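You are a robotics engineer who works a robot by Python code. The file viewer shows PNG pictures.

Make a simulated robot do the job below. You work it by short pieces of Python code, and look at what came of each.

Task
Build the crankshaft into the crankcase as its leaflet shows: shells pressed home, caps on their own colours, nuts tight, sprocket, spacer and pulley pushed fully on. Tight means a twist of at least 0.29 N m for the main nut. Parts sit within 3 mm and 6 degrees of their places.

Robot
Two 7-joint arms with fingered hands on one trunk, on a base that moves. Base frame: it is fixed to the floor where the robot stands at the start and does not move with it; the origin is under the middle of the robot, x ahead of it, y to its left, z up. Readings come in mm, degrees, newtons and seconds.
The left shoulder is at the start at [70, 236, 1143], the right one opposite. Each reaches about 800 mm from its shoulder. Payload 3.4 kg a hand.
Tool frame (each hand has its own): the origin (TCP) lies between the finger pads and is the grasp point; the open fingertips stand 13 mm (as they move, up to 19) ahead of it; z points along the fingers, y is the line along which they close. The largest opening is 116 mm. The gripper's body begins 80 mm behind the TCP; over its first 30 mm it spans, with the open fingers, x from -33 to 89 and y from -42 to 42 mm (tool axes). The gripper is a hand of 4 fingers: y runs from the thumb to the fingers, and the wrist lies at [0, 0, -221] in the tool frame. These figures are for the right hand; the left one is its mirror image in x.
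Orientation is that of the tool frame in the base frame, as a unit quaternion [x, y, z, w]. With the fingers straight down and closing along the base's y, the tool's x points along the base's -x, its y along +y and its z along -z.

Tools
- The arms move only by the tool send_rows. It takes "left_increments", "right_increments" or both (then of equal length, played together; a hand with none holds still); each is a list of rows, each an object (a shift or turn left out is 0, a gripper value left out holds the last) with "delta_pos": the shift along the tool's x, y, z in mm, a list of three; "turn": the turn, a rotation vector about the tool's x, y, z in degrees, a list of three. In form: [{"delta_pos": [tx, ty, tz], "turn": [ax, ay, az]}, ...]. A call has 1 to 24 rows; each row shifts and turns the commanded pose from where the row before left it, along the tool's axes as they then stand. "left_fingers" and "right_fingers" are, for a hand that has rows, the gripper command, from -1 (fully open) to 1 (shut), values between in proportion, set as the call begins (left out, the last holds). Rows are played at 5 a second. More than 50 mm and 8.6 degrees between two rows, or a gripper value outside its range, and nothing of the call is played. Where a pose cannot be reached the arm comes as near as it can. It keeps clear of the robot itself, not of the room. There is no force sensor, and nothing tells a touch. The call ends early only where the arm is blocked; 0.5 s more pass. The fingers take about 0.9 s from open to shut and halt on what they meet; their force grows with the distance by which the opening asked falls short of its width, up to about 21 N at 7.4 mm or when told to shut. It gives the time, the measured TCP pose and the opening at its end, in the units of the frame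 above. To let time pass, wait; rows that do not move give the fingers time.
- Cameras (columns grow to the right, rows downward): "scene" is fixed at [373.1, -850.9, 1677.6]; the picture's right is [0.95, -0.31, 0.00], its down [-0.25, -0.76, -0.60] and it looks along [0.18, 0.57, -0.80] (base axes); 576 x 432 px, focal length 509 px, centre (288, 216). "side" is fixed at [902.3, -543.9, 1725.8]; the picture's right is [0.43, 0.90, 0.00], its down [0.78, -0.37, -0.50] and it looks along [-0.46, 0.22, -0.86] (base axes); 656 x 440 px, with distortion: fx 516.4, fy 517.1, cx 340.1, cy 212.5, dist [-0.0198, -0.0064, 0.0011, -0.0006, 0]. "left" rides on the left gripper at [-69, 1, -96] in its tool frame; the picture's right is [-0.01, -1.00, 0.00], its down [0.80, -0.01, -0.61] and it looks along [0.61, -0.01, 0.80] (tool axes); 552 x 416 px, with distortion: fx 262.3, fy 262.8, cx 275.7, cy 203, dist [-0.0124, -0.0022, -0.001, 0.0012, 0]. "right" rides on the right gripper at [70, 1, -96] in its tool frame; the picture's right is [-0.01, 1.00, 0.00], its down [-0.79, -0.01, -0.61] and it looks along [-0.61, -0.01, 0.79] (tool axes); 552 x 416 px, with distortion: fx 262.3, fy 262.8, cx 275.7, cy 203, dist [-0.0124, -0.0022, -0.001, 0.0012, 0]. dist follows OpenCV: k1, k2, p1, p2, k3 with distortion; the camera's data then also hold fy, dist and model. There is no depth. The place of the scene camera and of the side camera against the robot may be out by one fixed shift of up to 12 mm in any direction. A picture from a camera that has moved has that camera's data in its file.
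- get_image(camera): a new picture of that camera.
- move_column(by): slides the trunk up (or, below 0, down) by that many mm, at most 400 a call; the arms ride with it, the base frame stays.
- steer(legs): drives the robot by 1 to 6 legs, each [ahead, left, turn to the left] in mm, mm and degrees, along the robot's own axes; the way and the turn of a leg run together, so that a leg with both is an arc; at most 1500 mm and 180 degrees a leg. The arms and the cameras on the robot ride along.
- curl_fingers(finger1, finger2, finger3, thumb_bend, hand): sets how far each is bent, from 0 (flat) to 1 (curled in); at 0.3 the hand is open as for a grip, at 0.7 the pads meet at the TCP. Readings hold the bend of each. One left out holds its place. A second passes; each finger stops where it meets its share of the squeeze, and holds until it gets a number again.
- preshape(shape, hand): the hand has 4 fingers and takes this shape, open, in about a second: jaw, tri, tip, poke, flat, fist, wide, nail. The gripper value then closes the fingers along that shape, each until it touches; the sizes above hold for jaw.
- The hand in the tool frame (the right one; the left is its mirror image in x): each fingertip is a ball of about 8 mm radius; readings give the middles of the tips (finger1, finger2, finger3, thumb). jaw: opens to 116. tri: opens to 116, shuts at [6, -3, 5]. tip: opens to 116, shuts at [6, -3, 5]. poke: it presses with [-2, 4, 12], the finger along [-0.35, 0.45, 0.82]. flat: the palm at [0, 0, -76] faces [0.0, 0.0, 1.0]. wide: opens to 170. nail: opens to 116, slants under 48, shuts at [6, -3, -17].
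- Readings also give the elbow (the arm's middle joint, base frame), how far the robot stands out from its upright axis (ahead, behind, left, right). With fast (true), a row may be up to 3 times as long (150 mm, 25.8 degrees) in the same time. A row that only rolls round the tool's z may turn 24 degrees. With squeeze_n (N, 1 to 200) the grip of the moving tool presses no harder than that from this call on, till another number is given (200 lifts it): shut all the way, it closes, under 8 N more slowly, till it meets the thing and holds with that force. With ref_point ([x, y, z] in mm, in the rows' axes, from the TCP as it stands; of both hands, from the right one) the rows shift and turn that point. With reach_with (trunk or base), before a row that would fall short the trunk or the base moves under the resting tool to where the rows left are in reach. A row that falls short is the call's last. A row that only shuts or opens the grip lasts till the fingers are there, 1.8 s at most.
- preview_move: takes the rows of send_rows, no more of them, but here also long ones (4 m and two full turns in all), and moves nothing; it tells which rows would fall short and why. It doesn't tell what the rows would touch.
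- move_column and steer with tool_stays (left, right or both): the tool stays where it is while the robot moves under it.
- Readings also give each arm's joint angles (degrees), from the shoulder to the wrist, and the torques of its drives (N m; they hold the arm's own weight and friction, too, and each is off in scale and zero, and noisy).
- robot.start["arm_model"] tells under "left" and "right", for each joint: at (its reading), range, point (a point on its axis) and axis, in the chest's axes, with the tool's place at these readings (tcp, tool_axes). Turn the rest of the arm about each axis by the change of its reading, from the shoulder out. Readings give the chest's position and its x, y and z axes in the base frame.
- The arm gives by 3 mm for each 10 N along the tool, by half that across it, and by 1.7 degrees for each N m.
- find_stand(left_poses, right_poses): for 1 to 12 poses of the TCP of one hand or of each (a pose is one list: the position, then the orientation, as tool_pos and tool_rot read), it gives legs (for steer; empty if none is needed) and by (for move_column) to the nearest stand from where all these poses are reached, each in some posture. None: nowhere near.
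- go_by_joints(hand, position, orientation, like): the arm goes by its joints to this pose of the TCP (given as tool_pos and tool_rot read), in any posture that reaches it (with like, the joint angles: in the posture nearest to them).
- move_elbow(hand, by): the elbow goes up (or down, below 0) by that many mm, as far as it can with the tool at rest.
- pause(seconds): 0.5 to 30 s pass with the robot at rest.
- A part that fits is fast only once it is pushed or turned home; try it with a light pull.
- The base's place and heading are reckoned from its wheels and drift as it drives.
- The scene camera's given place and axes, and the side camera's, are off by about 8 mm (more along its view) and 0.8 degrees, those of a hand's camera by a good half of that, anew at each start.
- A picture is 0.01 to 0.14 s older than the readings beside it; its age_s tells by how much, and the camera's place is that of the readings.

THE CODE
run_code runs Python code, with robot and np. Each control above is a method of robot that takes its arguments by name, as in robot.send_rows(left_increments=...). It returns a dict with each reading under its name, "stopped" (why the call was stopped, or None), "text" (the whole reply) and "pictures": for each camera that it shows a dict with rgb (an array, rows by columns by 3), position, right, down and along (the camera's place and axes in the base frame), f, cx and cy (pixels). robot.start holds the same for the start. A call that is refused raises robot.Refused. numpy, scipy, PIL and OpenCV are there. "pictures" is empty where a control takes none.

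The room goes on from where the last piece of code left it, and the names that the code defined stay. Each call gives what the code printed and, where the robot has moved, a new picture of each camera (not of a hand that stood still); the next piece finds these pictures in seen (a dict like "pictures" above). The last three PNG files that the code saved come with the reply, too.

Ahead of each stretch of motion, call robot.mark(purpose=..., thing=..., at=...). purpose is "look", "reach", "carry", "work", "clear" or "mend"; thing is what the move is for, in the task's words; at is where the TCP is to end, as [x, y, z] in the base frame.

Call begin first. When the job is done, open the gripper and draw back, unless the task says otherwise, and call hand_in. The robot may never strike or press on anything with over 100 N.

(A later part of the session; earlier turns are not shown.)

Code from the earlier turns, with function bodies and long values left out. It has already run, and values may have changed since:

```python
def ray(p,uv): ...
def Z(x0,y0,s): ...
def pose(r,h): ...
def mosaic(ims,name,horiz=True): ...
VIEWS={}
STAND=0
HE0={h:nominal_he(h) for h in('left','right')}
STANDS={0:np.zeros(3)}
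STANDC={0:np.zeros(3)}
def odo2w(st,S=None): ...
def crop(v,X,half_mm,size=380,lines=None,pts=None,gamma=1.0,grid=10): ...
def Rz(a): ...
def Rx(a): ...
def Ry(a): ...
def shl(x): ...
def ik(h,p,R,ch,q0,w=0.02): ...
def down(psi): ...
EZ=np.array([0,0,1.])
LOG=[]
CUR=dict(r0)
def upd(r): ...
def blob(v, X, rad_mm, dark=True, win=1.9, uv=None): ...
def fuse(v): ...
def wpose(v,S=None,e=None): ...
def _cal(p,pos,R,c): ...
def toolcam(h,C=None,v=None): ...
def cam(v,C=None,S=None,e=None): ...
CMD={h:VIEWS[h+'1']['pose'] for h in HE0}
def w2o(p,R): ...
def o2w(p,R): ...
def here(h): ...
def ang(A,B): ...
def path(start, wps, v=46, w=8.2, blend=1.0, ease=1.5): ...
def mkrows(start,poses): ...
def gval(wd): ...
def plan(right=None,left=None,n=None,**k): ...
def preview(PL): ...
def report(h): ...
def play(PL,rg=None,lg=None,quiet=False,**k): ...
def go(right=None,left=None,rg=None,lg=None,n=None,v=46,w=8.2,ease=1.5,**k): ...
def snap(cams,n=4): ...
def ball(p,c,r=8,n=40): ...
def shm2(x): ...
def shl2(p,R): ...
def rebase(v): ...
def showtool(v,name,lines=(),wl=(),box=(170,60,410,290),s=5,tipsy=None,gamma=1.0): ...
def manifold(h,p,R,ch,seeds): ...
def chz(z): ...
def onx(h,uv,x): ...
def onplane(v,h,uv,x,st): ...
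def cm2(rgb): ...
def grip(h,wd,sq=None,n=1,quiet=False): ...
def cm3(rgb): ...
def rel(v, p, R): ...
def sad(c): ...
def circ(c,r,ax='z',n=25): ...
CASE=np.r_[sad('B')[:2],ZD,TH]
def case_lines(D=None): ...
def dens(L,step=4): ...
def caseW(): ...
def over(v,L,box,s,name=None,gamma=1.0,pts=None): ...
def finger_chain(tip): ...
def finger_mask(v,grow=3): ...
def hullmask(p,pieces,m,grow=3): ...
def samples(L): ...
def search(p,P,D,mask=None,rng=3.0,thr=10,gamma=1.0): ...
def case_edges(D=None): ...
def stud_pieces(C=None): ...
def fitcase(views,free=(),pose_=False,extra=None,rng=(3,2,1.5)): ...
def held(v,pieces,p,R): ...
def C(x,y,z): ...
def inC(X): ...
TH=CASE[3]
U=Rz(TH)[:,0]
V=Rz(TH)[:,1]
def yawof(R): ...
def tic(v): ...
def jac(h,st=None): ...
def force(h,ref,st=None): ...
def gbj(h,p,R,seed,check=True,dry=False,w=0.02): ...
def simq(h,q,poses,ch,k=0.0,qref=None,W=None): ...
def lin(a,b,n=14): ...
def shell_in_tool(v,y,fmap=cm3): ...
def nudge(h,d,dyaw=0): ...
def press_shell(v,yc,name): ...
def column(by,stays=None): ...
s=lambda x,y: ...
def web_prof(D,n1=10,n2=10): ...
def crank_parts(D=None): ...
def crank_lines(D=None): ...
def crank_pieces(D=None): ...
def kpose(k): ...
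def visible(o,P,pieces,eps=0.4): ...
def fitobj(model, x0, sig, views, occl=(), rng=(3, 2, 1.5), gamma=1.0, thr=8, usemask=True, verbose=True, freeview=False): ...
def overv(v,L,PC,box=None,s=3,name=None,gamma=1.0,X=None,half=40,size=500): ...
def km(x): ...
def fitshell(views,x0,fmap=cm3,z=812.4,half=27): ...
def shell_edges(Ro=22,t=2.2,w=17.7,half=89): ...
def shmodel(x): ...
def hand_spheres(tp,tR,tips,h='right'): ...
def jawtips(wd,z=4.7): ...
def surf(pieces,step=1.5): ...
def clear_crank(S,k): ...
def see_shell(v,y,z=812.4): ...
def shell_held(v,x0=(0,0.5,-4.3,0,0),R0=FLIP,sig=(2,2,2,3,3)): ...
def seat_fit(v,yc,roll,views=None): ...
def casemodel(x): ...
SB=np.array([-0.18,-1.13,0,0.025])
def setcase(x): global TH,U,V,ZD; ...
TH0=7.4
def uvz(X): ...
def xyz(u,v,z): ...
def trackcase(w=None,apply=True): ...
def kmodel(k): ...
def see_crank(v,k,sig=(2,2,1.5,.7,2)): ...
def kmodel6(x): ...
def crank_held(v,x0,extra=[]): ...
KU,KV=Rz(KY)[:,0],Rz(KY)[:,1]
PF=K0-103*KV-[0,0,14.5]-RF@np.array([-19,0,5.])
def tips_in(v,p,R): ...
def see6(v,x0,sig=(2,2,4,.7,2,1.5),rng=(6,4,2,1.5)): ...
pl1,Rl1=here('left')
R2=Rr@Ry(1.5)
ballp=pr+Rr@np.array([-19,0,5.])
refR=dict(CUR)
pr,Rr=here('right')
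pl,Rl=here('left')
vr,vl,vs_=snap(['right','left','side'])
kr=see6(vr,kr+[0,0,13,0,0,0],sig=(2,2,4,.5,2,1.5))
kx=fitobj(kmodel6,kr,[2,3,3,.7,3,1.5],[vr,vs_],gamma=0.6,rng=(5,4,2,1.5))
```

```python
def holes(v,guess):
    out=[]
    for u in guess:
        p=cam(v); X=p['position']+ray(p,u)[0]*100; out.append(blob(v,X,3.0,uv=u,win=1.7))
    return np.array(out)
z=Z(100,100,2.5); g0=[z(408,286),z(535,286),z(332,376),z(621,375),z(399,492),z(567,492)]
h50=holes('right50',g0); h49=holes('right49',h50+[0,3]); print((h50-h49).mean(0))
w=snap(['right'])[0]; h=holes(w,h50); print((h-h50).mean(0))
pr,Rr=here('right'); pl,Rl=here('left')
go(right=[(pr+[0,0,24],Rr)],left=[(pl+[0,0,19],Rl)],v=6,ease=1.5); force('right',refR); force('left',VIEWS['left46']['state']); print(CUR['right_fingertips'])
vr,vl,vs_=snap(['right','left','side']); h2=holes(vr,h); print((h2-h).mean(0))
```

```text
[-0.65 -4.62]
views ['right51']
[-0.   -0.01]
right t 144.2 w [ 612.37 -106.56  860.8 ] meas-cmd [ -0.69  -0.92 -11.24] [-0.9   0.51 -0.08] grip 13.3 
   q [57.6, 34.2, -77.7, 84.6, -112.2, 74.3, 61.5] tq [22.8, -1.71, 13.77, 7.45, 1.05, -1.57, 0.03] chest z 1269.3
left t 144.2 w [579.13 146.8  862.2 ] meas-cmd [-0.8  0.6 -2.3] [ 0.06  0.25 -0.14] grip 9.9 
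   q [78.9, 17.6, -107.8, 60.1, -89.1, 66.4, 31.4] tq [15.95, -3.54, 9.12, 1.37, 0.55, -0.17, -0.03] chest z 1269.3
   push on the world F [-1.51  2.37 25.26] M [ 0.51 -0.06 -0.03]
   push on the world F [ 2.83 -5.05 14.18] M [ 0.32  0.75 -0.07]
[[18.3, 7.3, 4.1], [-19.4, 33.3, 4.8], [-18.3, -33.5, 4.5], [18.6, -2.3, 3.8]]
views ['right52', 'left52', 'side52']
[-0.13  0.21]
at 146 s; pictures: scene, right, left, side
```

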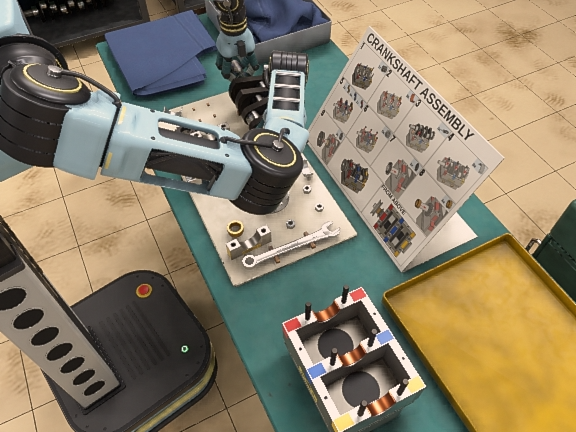

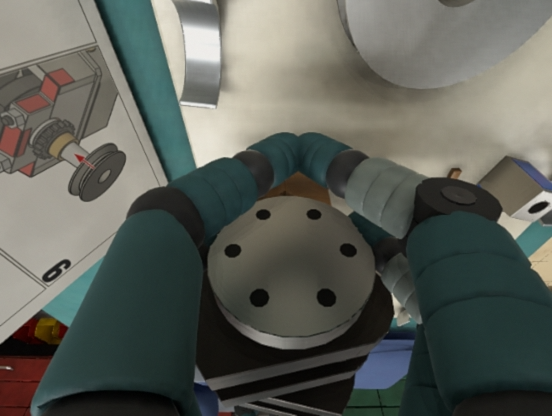

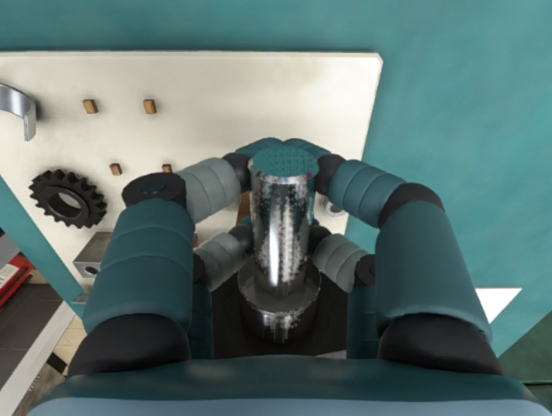

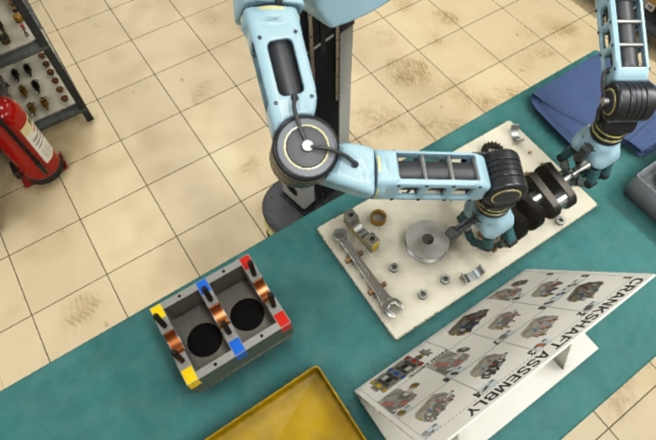

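```python
kx=fitobj(kmodel6,kx+[0,0,22,0,0,0],[2,3,3,.7,3,1.5],[vr,vs_],gamma=0.6,rng=(5,4,2,1.5))
column(130); report('right'); report('left')
w=snap(['right'])[0]; h3=holes(w,h2); print('slip',(h3-h2).mean(0))
assert np.abs((h3-h2).mean(0)).max()<3
def drive(xy,hd,**k):
    global STAND
    x,y,h=CUR['robot x, y, heading']; d=Rz(-h)[:2,:2]@(np.array(xy[:2])-[x,y]); th=np.radians(hd-h)
    M=np.eye(2) if abs(th)<1e-4 else np.array([[np.sin(th),-(1-np.cos(th))],[1-np.cos(th),np.sin(th)]])/th
    l=np.linalg.solve(M,d); r=upd(robot.steer(legs=[[float(l[0]),float(l[1]),float(hd-h)]],**k))
    old=STAND; STAND=max(STANDS)+1; STANDC[STAND]=np.array([520.,-400,0]); Rs,ts=odo2w(old); STANDS[STAND]=np.r_[(Rs@STANDC[STAND]+ts-STANDC[STAND])[:2],STANDS[old][2]]
    x2_,y2_,h2_=CUR['robot x, y, heading']; Rd=Rz(h2_-h)
    for hh in HE0:
        if k.get('tool_stays') not in(hh,'both'): CMD[hh]=(Rd@(CMD[hh][0]-[x,y,0])+[x2_,y2_,0],Rd@CMD[hh][1])
    print('base',CUR['robot x, y, heading'],'t',CUR['clock']); return r
dth=TH-kx[3]; bx,by,bh=CUR['robot x, y, heading']
ko=w2o(kx[:3],np.eye(3))[0]; co=w2o(C(0,-1,0),np.eye(3))[0]
nb=co-Rz(dth)@(ko-[bx,by,0]); print(dth,nb)
drive(nb[:2],bh+dth); report('right'); report('left')
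vr,vl,vs_,vc=snap(['right','left','side','scene']); h4=holes(vr,h3); print('slip',(h4-h3).mean(0))
```

```text
fit [597.49  14.89 877.49   7.32  -1.16   0.77] ['right52 18 0.25', 'side52 200 0.35']
right t 150.3 w [ 612.18 -105.46  991.3 ] meas-cmd [ -0.89   0.18 -10.74] [-1.06  0.5  -0.08] grip 13.3 
   q [57.9, 34.3, -78.0, 84.9, -111.9, 74.3, 61.7] tq [22.78, -2.32, 14.09, 7.55, 1.01, -1.77, 0.08] chest z 1397.3
left t 150.3 w [580.63 146.69 991.7 ] meas-cmd [ 0.7  0.5 -2.8] [0.05 0.41 0.03] grip 10.0 
   q [79.3, 17.8, -108.3, 60.6, -88.7, 66.2, 31.7] tq [15.78, -4.28, 9.33, 1.89, 0.69, -0.24, 0.0] chest z 1397.3
views ['right53']
slip [-0.01 -0.25]
0.49682810929476595 [  67.48 -780.72   21.83]
base [81.2, -800.9, 21.7] t 155.0
right t 155.0 w [ 588.63 -729.26  992.5 ] meas-cmd [-7.13  6.48 -9.54] [-1.05  0.36  0.02] grip 13.3 
   q [57.9, 34.3, -78.0, 84.9, -111.9, 74.3, 61.7] tq [21.79, -1.78, 13.72, 7.28, 0.9, -1.63, 0.06] chest z 1397.6
left t 155.0 w [ 548.68 -476.87  991.4 ] meas-cmd [-6.92  8.05 -3.1 ] [ 0.05  0.41 -0.03] grip 10.0 
   q [79.4, 17.7, -108.4, 60.6, -88.8, 66.3, 31.8] tq [15.93, -4.55, 9.29, 1.79, 0.69, -0.29, -0.02] chest z 1397.6
views ['right54', 'left54', 'side54', 'scene54']
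slip [ 0.06 -0.09]
at 157 s; pictures: scene, right, left, side
```

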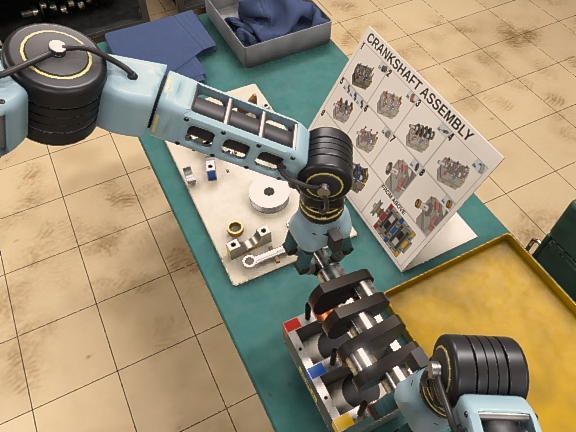

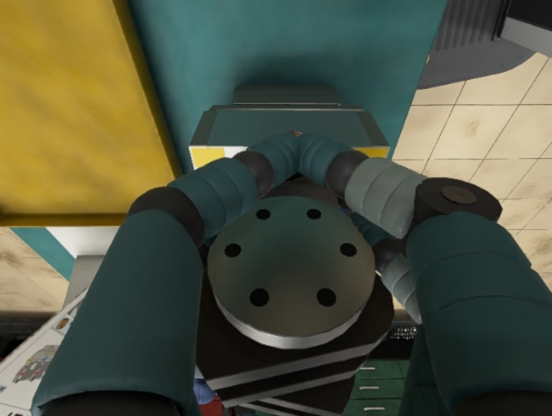

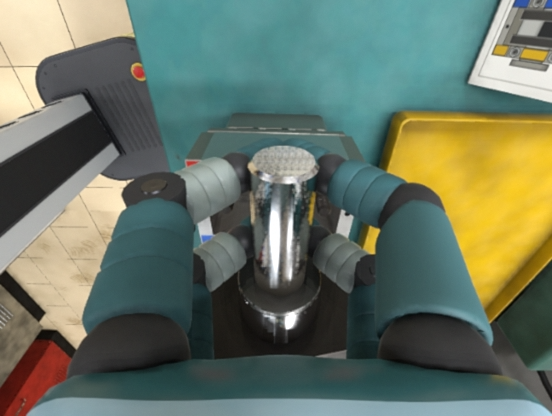

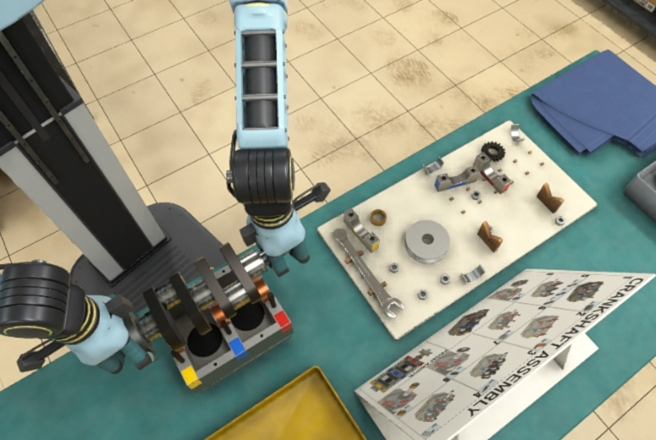

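```python
print([ (l['clock'],l['robot x, y, heading']) for l in LOG[-40::4]+LOG[-2:] if 'robot x, y, heading' in l])
for h_,off in(('right',[-0.9,0,-10.7]),('left',[0,0.5,-2.8])):
    p_,R_=VIEWS[h_+'54']['pose']; CMD[h_]=(p_-off,CMD[h_][1])
tp,tR=wpose('right54'); tp52,tR52=wpose('right52')
kp=tp+tR@tR52.T@(kx[:3]-tp52); print('expected',kp,inC(kp))
SC=['side54','scene54']
best=[]
for dx,dy in[(0,0),(4,0),(-4,0),(0,4),(0,-4),(4,4),(-4,-4),(4,-4),(-4,4)]:
    x=fitobj(kmodel6,np.r_[kp+[dx,dy,0],kx[3]+yawof(tR)-yawof(tR52),kx[4:]],[8,8,3,1.5,3,1.5],SC,gamma=0.6,rng=(4,3,2,1.5),verbose=False); best.append(x)
best=np.array(best); print(best); kc=np.median(best,0); print('in case',inC(kc[:3]),kc[3]-TH)
mosaic([overv(w,*kmodel6(kc),X=kc[:3],half=150,size=750,gamma=0.6) for w in SC],'a.png')
```

```text
[(59.8, [94.0, -156.2, 20.1]), (69.7, [94.1, -156.2, 20.1]), (76.0, [94.1, -156.2, 20.1]), (85.4, [94.0, -156.2, 20.1]), (94.8, [94.0, -156.2, 20.1]), (99.6, [94.1, -156.2, 20.1]), (109.2, [94.1, -156.2, 20.1]), (117.2, [94.0, -156.2, 20.1]), (126.0, [94.1, -156.2, 20.1]), (137.9, [94.1, -156.2, 20.1]), (150.3, [94.0, -156.2, 20.1]), (155.0, [81.2, -800.9, 21.7])]
expected [ 570.61 -610.09 1008.07] [  3.28  -6.47 108.75]
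[[ 571.09 -610.13 1010.44    8.54    0.1     1.27]
 [ 571.09 -610.13 1010.44    8.54    0.1     1.27]
 [ 571.09 -610.13 1010.44    8.54    0.1     1.27]
 [ 571.09 -610.13 1010.44    8.54    0.1     1.27]
 [ 571.09 -610.13 1010.44    8.54    0.1     1.27]
 [ 571.09 -610.13 1010.44    8.54    0.1     1.27]
 [ 571.09 -610.13 1010.44    8.55    0.1     1.27]
 [ 571.09 -610.13 1010.45    8.54    0.1     1.27]
 [ 571.1  -610.13 1010.46    8.55    0.11    1.26]]
in case [  3.76  -6.57 111.12] 0.7314010424591348
at 157 s; pictures: a.png
```

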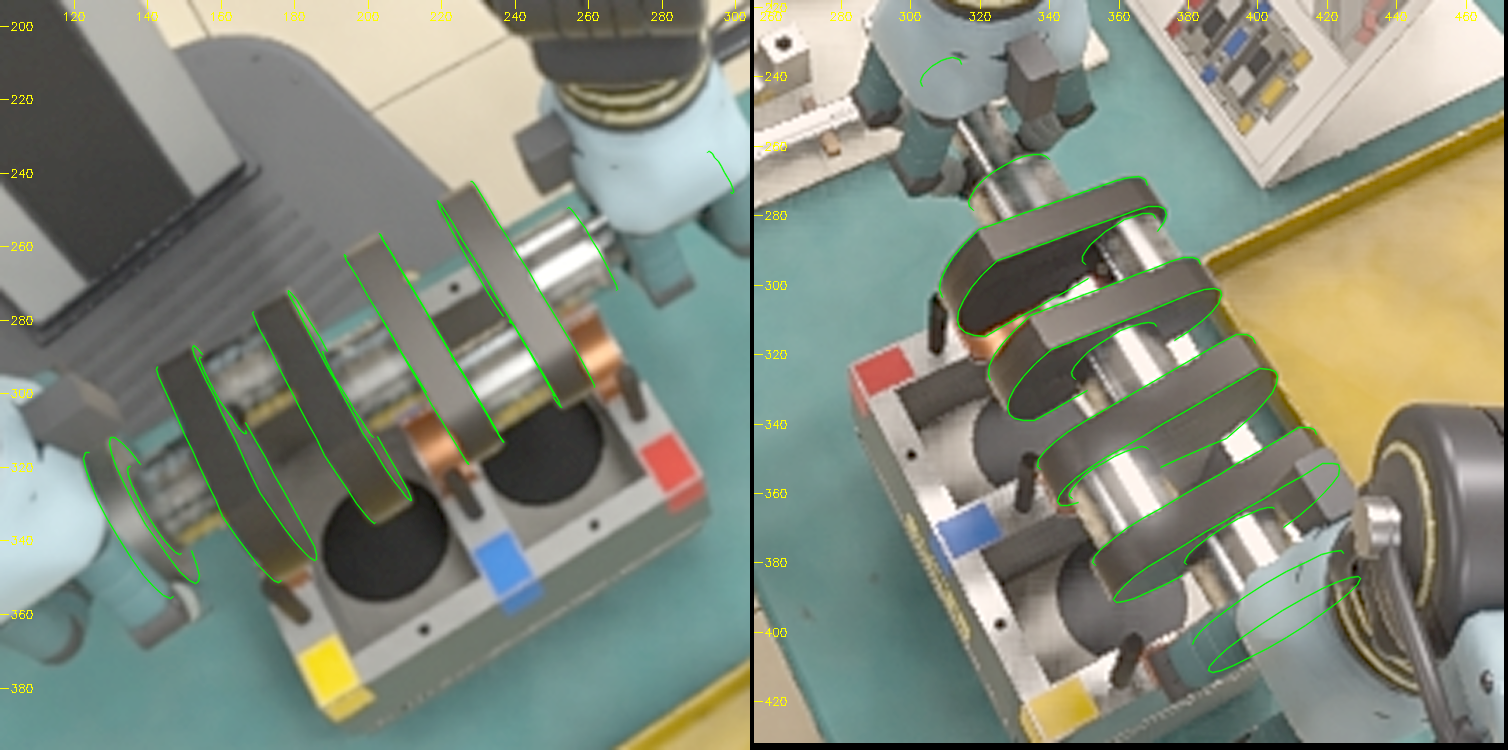

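```python
def relcrank(SC,k0,sig=(6,6,6,1.5,3,1.5)):
    k=fitobj(kmodel6,k0,sig,SC,gamma=0.6,rng=(4,3,2,1.5),verbose=False,occl=stud_pieces())
    cs=fitobj(casemodel,np.r_[(CASE+SB)[:2],900.06,TH],[2,2,.3,1],SC,verbose=False,occl=kmodel6(k)[1])
    d=Rz(cs[3]).T@(k[:3]-cs[:3]); print('crank in case',d,'yaw %.2f roll %.2f pitch %.2f'%(k[3]-cs[3],k[4],k[5]),'case',cs-CASE-SB); return k,np.r_[d,k[3]-cs[3],k[4],k[5]]
kc,d=relcrank(SC,kc)
def both(kc,d,target,frac=1.0):
    Rd=Rz(TH)@Rz(-d[3])@Rx(-d[5])@Rz(TH).T; t=Rz(TH)@(np.array(target,float)-d[:3]); out={}
    for h_ in HE0:
        p_,R_=here(h_); out[h_]=(kc[:3]+t+Rd@(p_-kc[:3]),Rd@R_)
    return out,t
B1,_=both(kc,d,[0,-1,92]); B2,t=both(kc,d,[0,-1,50])
go(right=[B1['right'],B2['right']],left=[B1['left'],B2['left']],v=10,ease=2); force('right',refR); force('left',VIEWS['left46']['state'])
vr,vl,vs_,vc=snap(['right','left','side','scene']); h5=holes(vr,h4); print('slip',(h5-h4).mean(0))
SC=[vs_,vc]; kc,d=relcrank(SC,np.r_[kc[:3]+t,TH,kc[4],0])
mosaic([overv(w,*kmodel6(kc),X=kc[:3],half=150,size=750,gamma=0.6) for w in SC],'a.png')
```

```text
crank in case [  3.8   -5.63 110.25] yaw 0.81 roll 0.15 pitch 1.28 case [ 0.27  0.2   0.88 -0.1 ]
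right t 161.2 w [ 582.14 -726.83  934.2 ] meas-cmd [ -2.13  -0.85 -11.56] [-0.82  0.26 -0.  ] grip 13.3 
   q [53.8, 29.4, -80.6, 76.4, -115.5, 68.6, 60.8] tq [21.57, -2.56, 12.15, 6.82, 0.69, -1.47, 0.05] chest z 1398.1
left t 161.2 w [ 545.39 -474.76  928.7 ] meas-cmd [-1.59  0.1  -2.91] [0.27 0.41 0.2 ] grip 10.0 
   q [71.2, 12.9, -108.3, 48.2, -88.6, 60.9, 24.5] tq [15.13, -4.59, 7.44, 0.82, 0.55, -0.21, -0.06] chest z 1398.1
   push on the world F [ 0.87  5.68 19.91] M [-0.2  0.2 -0. ]
   push on the world F [ 9.44 -4.07  7.83] M [ 0.09  2.07 -0.13]
views ['right55', 'left55', 'side55', 'scene55']
slip [-0.   -0.29]
crank in case [-0.59 -1.07 48.41] yaw 0.11 roll 0.05 pitch 0.26 case [ 0.3   0.18  0.89 -0.  ]
at 163 s; pictures: scene, right, left, side, a.png
```

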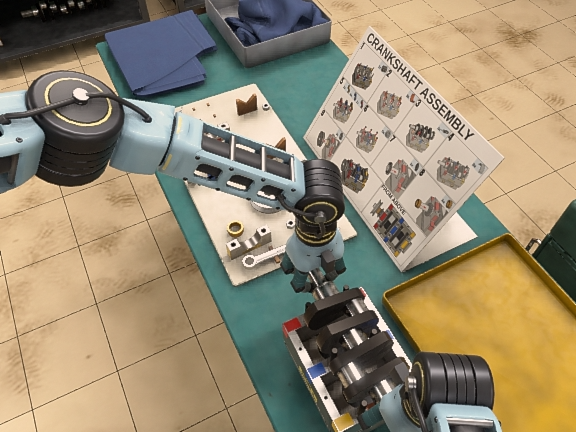

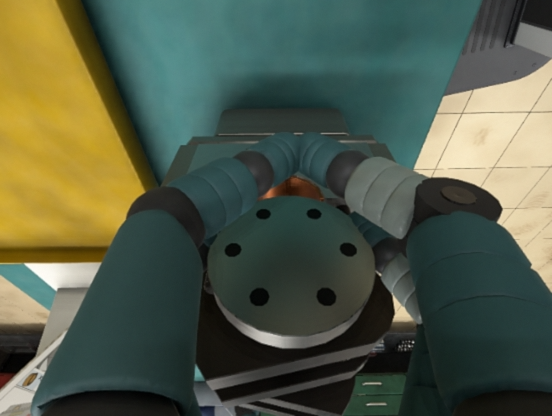

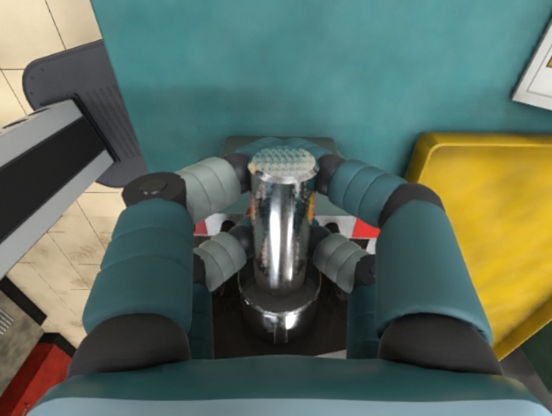

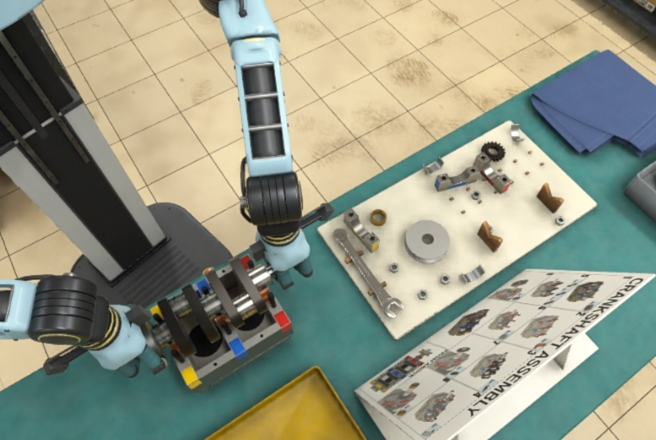

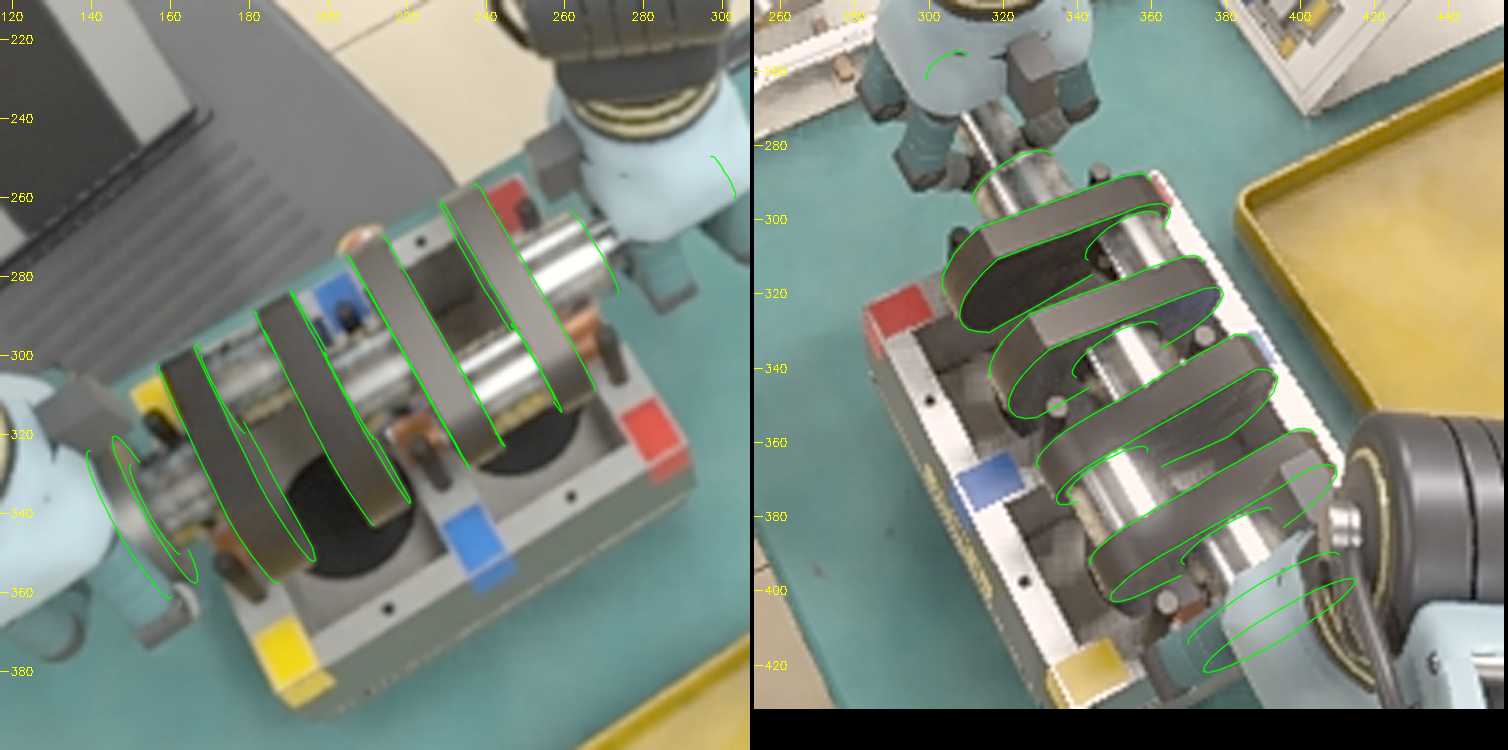

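```python
B2,t=both(kc,d,[0,-1.6,40])
go(right=[B2['right']],left=[B2['left']],v=6,ease=1,quiet=True)
column(-30); report('right'); report('left'); force('right',refR); force('left',VIEWS['left46']['state'])
vr,vl,vs_,vc=snap(['right','left','side','scene']); h6=holes(vr,h5); print('slip',(h6-h5).mean(0))
SC=[vs_,vc]; kc,d=relcrank(SC,np.r_[kc[:3]+t-[0,0,30],TH,kc[4],0])
mosaic([crop(w,C(0,-50,0),90,750,gamma=0.6) for w in SC],'a.png')
```

```text
right t 167.7 w [ 582.24 -726.43  898.3 ] meas-cmd [-2.45  0.03 -9.61] [-0.88  0.27  0.2 ] grip 13.3 
   q [53.5, 28.2, -81.0, 74.2, -115.7, 67.8, 60.0] tq [22.32, -2.46, 12.39, 6.8, 0.82, -1.44, 0.03] chest z 1370.9
left t 167.7 w [ 544.58 -475.65  889.5 ] meas-cmd [-3.32 -0.33 -3.09] [0.31 0.19 0.48] grip 10.0 
   q [69.2, 11.3, -107.6, 44.3, -88.4, 59.8, 22.3] tq [15.2, -4.88, 7.18, 0.74, 0.52, -0.13, -0.05] chest z 1370.9
   push on the world F [ 1.73  5.52 20.99] M [-0.14  0.51  0.05]
   push on the world F [10.73 -3.9   7.14] M [ 0.12  2.4  -0.14]
views ['right56', 'left56', 'side56', 'scene56']
slip [0.06 0.13]
crank in case [ 0.71 -0.73 10.9 ] yaw 0.20 roll 0.02 pitch -0.69 case [ 0.29  0.28  0.86 -0.02]
at 170 s; pictures: scene, right, left, side, a.png
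```

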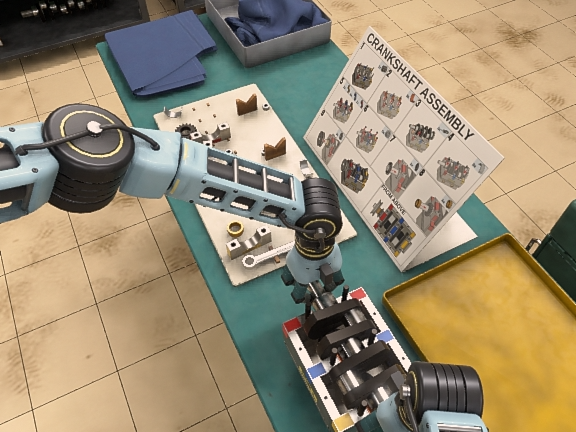

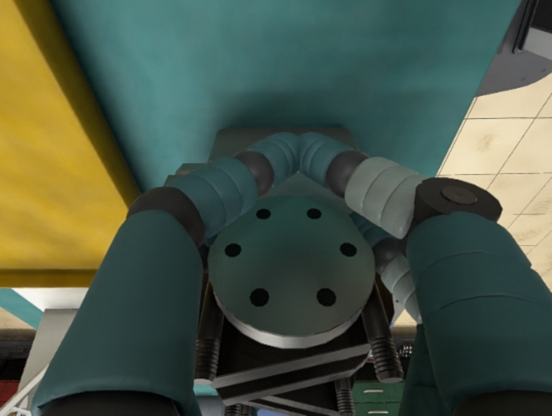

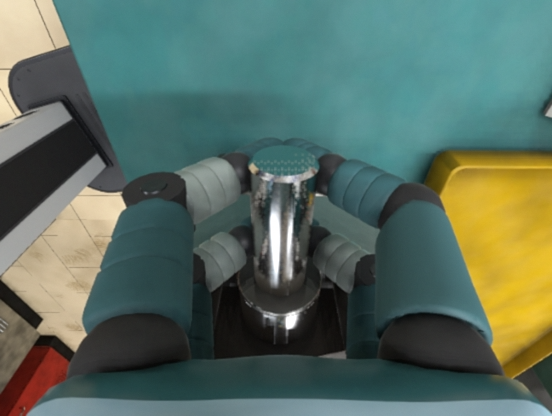

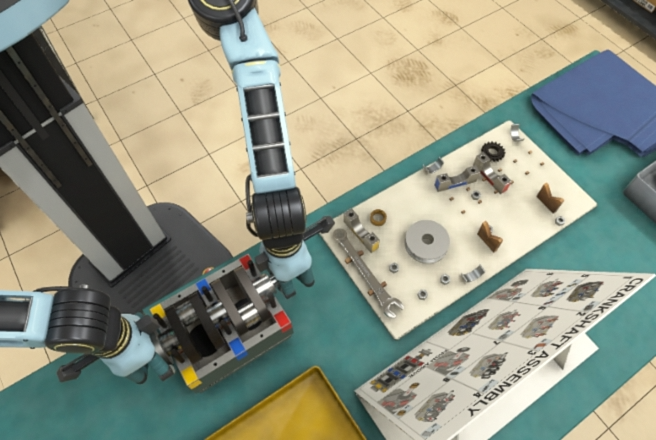

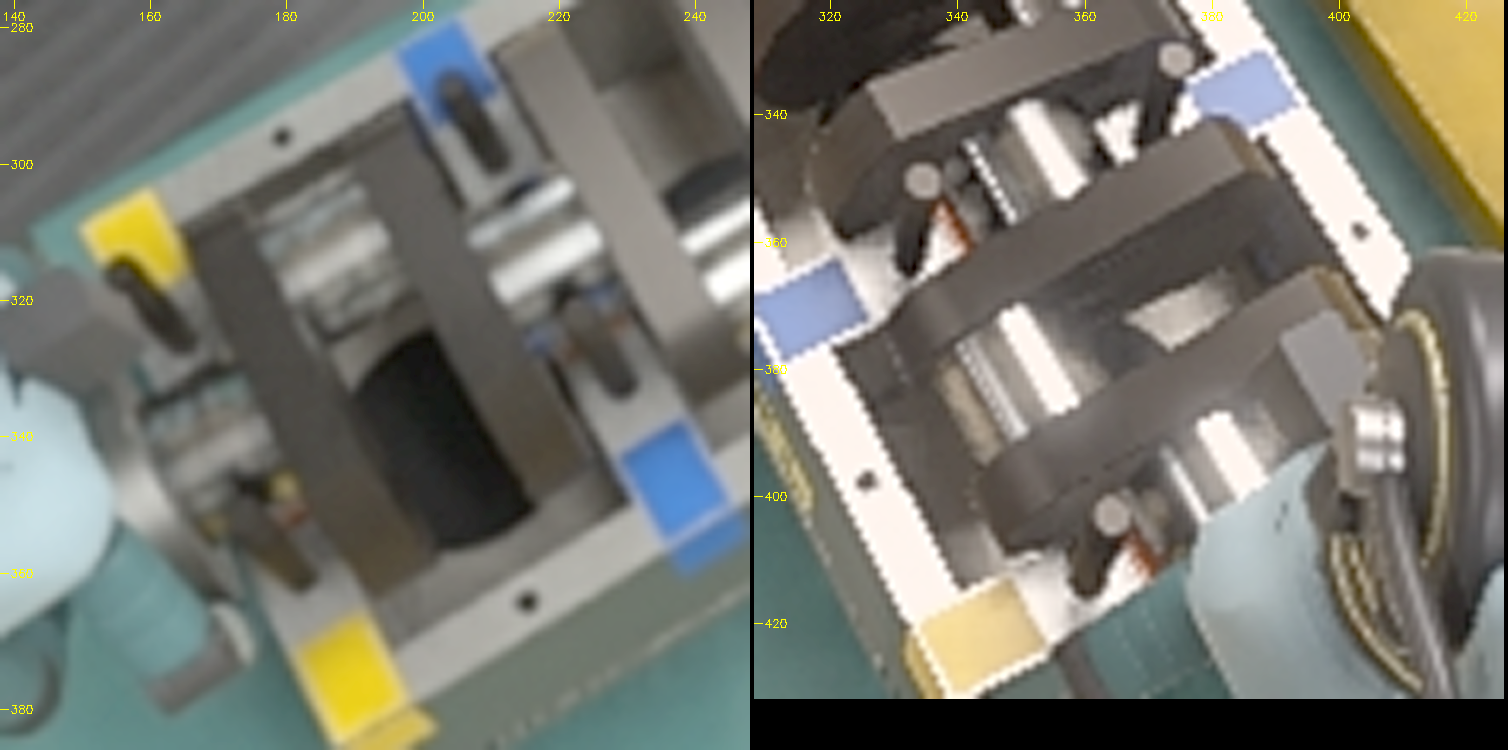

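```python
pr,Rr=here('right'); pl,Rl=here('left'); sh=-0.5*U+0.3*V
go(right=[(pr+sh+[0,0,-12],Rr),(pr+sh+[0,0,-20],Rr)],left=[(pl+sh+[0,0,-10],Rl,2.5),(pl+sh+[0,0,-13],Rl,1.2)],v=3.5,ease=1.5); force('right',refR); force('left',VIEWS['left46']['state'])
vr,vl,vs_,vc=snap(['right','left','side','scene']); h7=holes(vr,h6+[0,2]); print('slip',(h7-h6).mean(0))
SC=[vs_,vc]; kc,d=relcrank(SC,np.r_[kc[:2],900.3,TH,kc[4],0],sig=(3,3,3,1,3,1))
```

```text
right t 174.0 w [ 582.84 -726.83  885.2 ] meas-cmd [-1.32 -0.59 -2.71] [-0.38  0.15  0.18] grip 12.9 
   q [52.4, 26.7, -81.1, 70.7, -115.8, 65.5, 58.2] tq [15.78, -2.8, 8.13, 5.33, 0.82, -1.25, 0.01] chest z 1369.3
left t 174.0 w [ 544.99 -474.55  880.1 ] meas-cmd [-2.38  0.55  0.51] [0.32 0.03 0.32] grip 10.0 
   q [67.1, 8.4, -107.0, 38.2, -87.8, 59.1, 19.2] tq [12.77, -6.18, 5.5, 1.54, 0.78, -0.29, -0.04] chest z 1369.3
   push on the world F [0.8  7.48 5.69] M [-0.39  0.43  0.07]
   push on the world F [11.32 -5.61  0.67] M [ 0.19  2.38 -0.13]
views ['right57', 'left57', 'side57', 'scene57']
slip [0.53 1.86]
crank in case [-0.13 -0.9  -0.18] yaw -0.15 roll 0.27 pitch 0.05 case [ 0.37  0.13  0.85 -0.  ]
at 176 s; pictures: scene, right, left, side
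```

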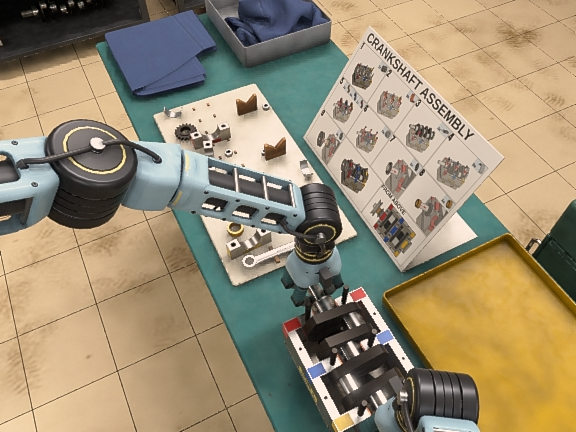

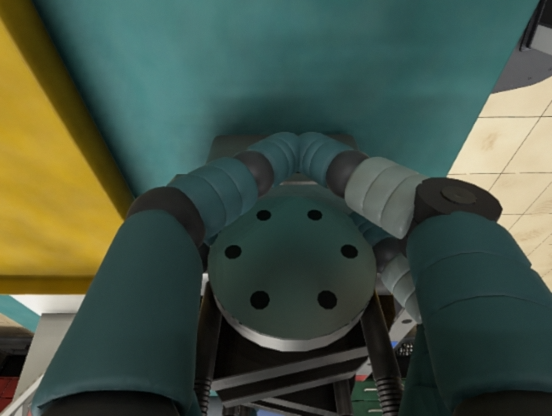

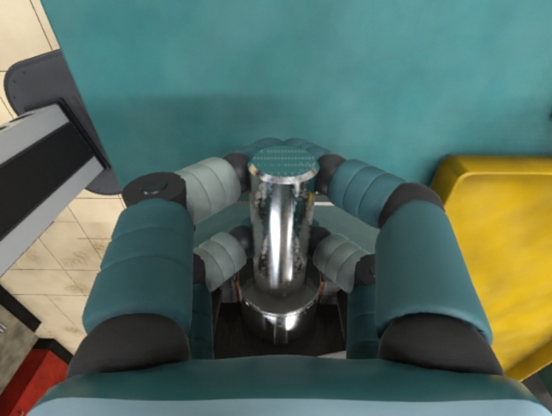

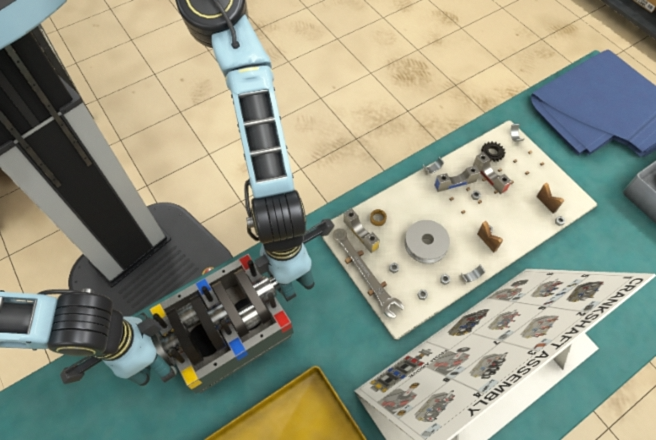

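```python
robot.mark(purpose='clear',thing='crankshaft',at=C(0,-140,150).tolist())
play({h_:[CMD[h_]]*2 for h_ in HE0},rg=88,lg=52,quiet=True)
print(CUR['right_fingertips'],CUR['left_fingertips'])
for h_ in HE0: CMD[h_]=pose(CUR,h_)
pr,Rr=here('right'); pl,Rl=here('left')
go(right=[(pr-14*V+[0,0,6],Rr,12),(pr-25*V+[0,0,80],Rr),(pr-20*V+[0,0,250],down(80))],left=[(pl+8*V+[0,0,25],Rl,15),(pl+15*V+[0,0,90],Rl),(pl+30*V+[0,0,250],down(95))])
vr,vl,vs_,vc=snap(['right','left','side','scene'])
SC=[vs_,vc]; kc,d=relcrank(SC,kc,sig=(3,3,3,1,3,1))
```

```text
[[18.8, 52.3, 5.5], [-19.6, 51.5, 4.5], [-19.0, -52.0, 4.0], [19.4, -51.3, 5.1]] [[-19.3, 34.5, 4.7], [19.1, 33.3, 5.1], [19.3, -34.5, 4.2], [-18.9, -33.7, 4.7]]
right t 181.5 w [ 585.14 -749.14 1136.6 ] meas-cmd [-0.11 -2.2  -0.2 ] [-0.1  -0.24 -0.08] grip 87.5 
   q [72.7, 35.8, -69.8, 95.3, -103.6, 100.8, 87.4] tq [12.84, 1.39, 5.77, 1.67, 0.01, 0.03, 0.01] chest z 1371.3
left t 181.5 w [ 539.12 -446.43 1128.1 ] meas-cmd [-1.69  0.8   0.7 ] [-0.16 -0.01 -0.32] grip 51.9 
   q [94.5, 29.1, -100.7, 73.9, -83.9, 82.6, 27.0] tq [9.22, -1.24, 5.21, -0.97, -0.15, -0.07, 0.01] chest z 1371.3
views ['right58', 'left58', 'side58', 'scene58']
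crank in case [-0.18 -0.99 -0.5 ] yaw -0.01 roll 0.99 pitch 0.10 case [ 0.36  0.18  0.83 -0.04]
at 182 s; pictures: scene, right, left, side
```

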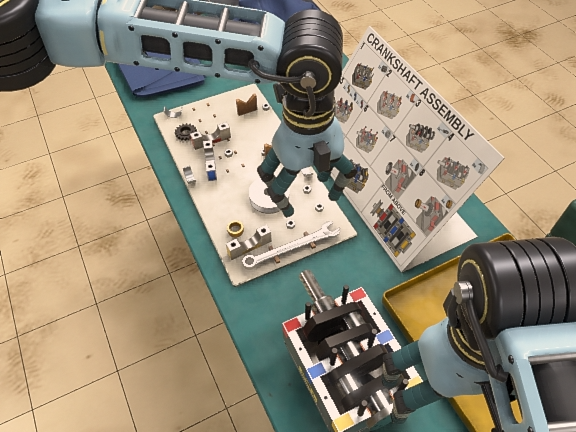

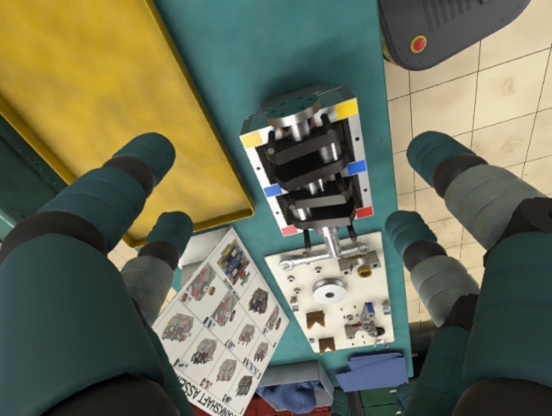

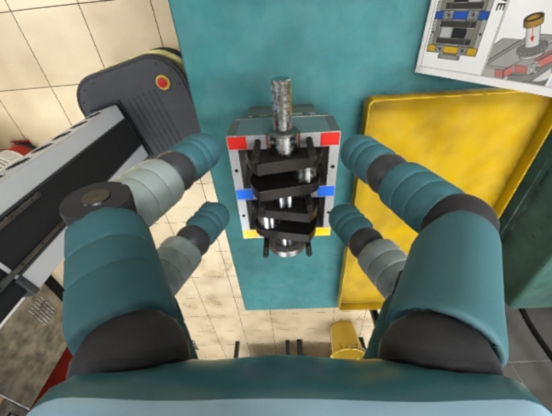

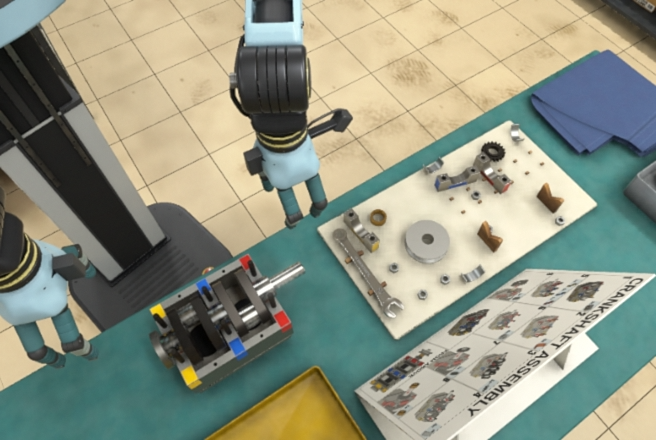

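```python
FX=['side58','scene0','left1','left0']
AG={}
for n,x0,vs in[('Ag1',[400,-77,812.4,98,0],['side58','scene0','left1','left0','right21','right20']),('Ag2',[403,140,812.4,-5,0],['side58','scene0','left1','left2','right29','right33']),('Ag3',[658,-138,812.4,92,0],['side58','scene0','right52','right47','right45'])]:
    AG[n]=fitobj(shmodel,x0,[3,3,.3,10,1],vs,rng=(6,4,2,1.5)); print(n,uvz(AG[n][:3]))
mosaic([mosaic([overv(w,*shmodel(AG[n]),X=AG[n][:3]-[0,0,8],half=35,size=330) for w in ws],None) for n,ws in[('Ag1',['side58','left1','right20']),('Ag2',['side58','left2','right29']),('Ag3',['side58','scene0','right52'])]],'a.png',False)
chS=(xyz(95,-290,1260),Rz(TH0))
HO=xyz(440,-290,1040)
def hoR(): return np.c_[-U,EZ,V]
def hoL(s=1): return np.c_[s*U,np.cross(-V,s*U),-V]
for n,h_,p_,R_,q0 in[('hoR','right',HO,hoR(),[20,20,0,90,0,90,0]),('hoL+','left',HO,hoL(1),[20,20,0,90,0,90,0]),('hoL-','left',HO,hoL(-1),[20,20,0,90,0,90,0])]:
    for q0 in([10,25,-20,90,-90,60,90],[10,25,-20,90,-90,60,-90],[10,25,-20,90,90,-60,0]):
        q,e=ik(h_,p_,R_,chS,np.array(q0,float)); print(n,q.round(0),round(e,1))
for n in AG:
    for dps in(0,180):
        q,e=ik('left',np.r_[AG[n][:2],808],down(AG[n][3]+dps),chS,np.array([50,20,-70,80,-110,85,0.])); print(n,AG[n][3]+dps,q.round(0),round(e,1))
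```

```text
fit [402.93 -77.52 811.33  95.02  -3.08] ['side58 77 0.43', 'scene0 92 0.33', 'left1 77 0.54', 'left0 86 0.35', 'right21 69 0.32', 'right20 72 0.54']
Ag1 [ 389.58 -128.77  811.33]
fit [407.81 143.85 812.43 -19.5   -1.27] ['side58 77 0.40', 'scene0 82 0.46', 'left1 76 0.71', 'left2 75 0.35', 'right29 74 0.48', 'right33 64 0.65']
Ag2 [422.94  90.13 812.43]
fit [ 658.46 -137.29  809.64   89.23    1.81] ['side58 82 0.45', 'scene0 72 0.61', 'right52 60 0.73', 'right47 58 0.58', 'right45 40 0.42']
Ag3 [ 635.3  -220.95  809.64]
hoR [ -6.  26. -18. 116. -72.  65. 102.] 0.0
hoR [  68.   59. -108.  116. -164.  -35. -141.] 0.0
hoR [ -8.  19. -13. 116. 102. -71. -76.] 0.0
hoL+ [ -6.  26. -18. 117. -73.  64. 102.] 0.0
hoL+ [  66.   59. -107.  117. -164.  -34. -142.] 0.0
hoL+ [ -8.  19. -13. 117. 101. -70. -76.] 0.0
hoL- [ -9.  15. -11. 117. -81.  73. -75.] 0.0
hoL- [ -6.  26. -18. 117. -73.  64. -78.] 0.0
hoL- [  2.  40. -31. 117. 122. -50.  95.] 0.0
Ag1 95.01845398974265 [  24.   49.  -68.  122. -140.   84.   64.] 0.0
Ag1 275.0184539897426 [  58.   51. -104.  122. -130.   70. -102.] 0.0
Ag2 -19.496447724764376 [  39.   81.  -80.  111. -114.   56.  -81.] 0.0
Ag2 160.50355227523562 [  33.   81.  -73.  111. -115.   57.   99.] 0.0
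Ag3 89.22946852509703 [  56.    6.  -72.   47. -124.   77.   32.] 0.0
Ag3 269.22946852509705 [  62.    7.  -85.   47. -112.   72. -146.] 0.1
at 182 s; pictures: a.png
```

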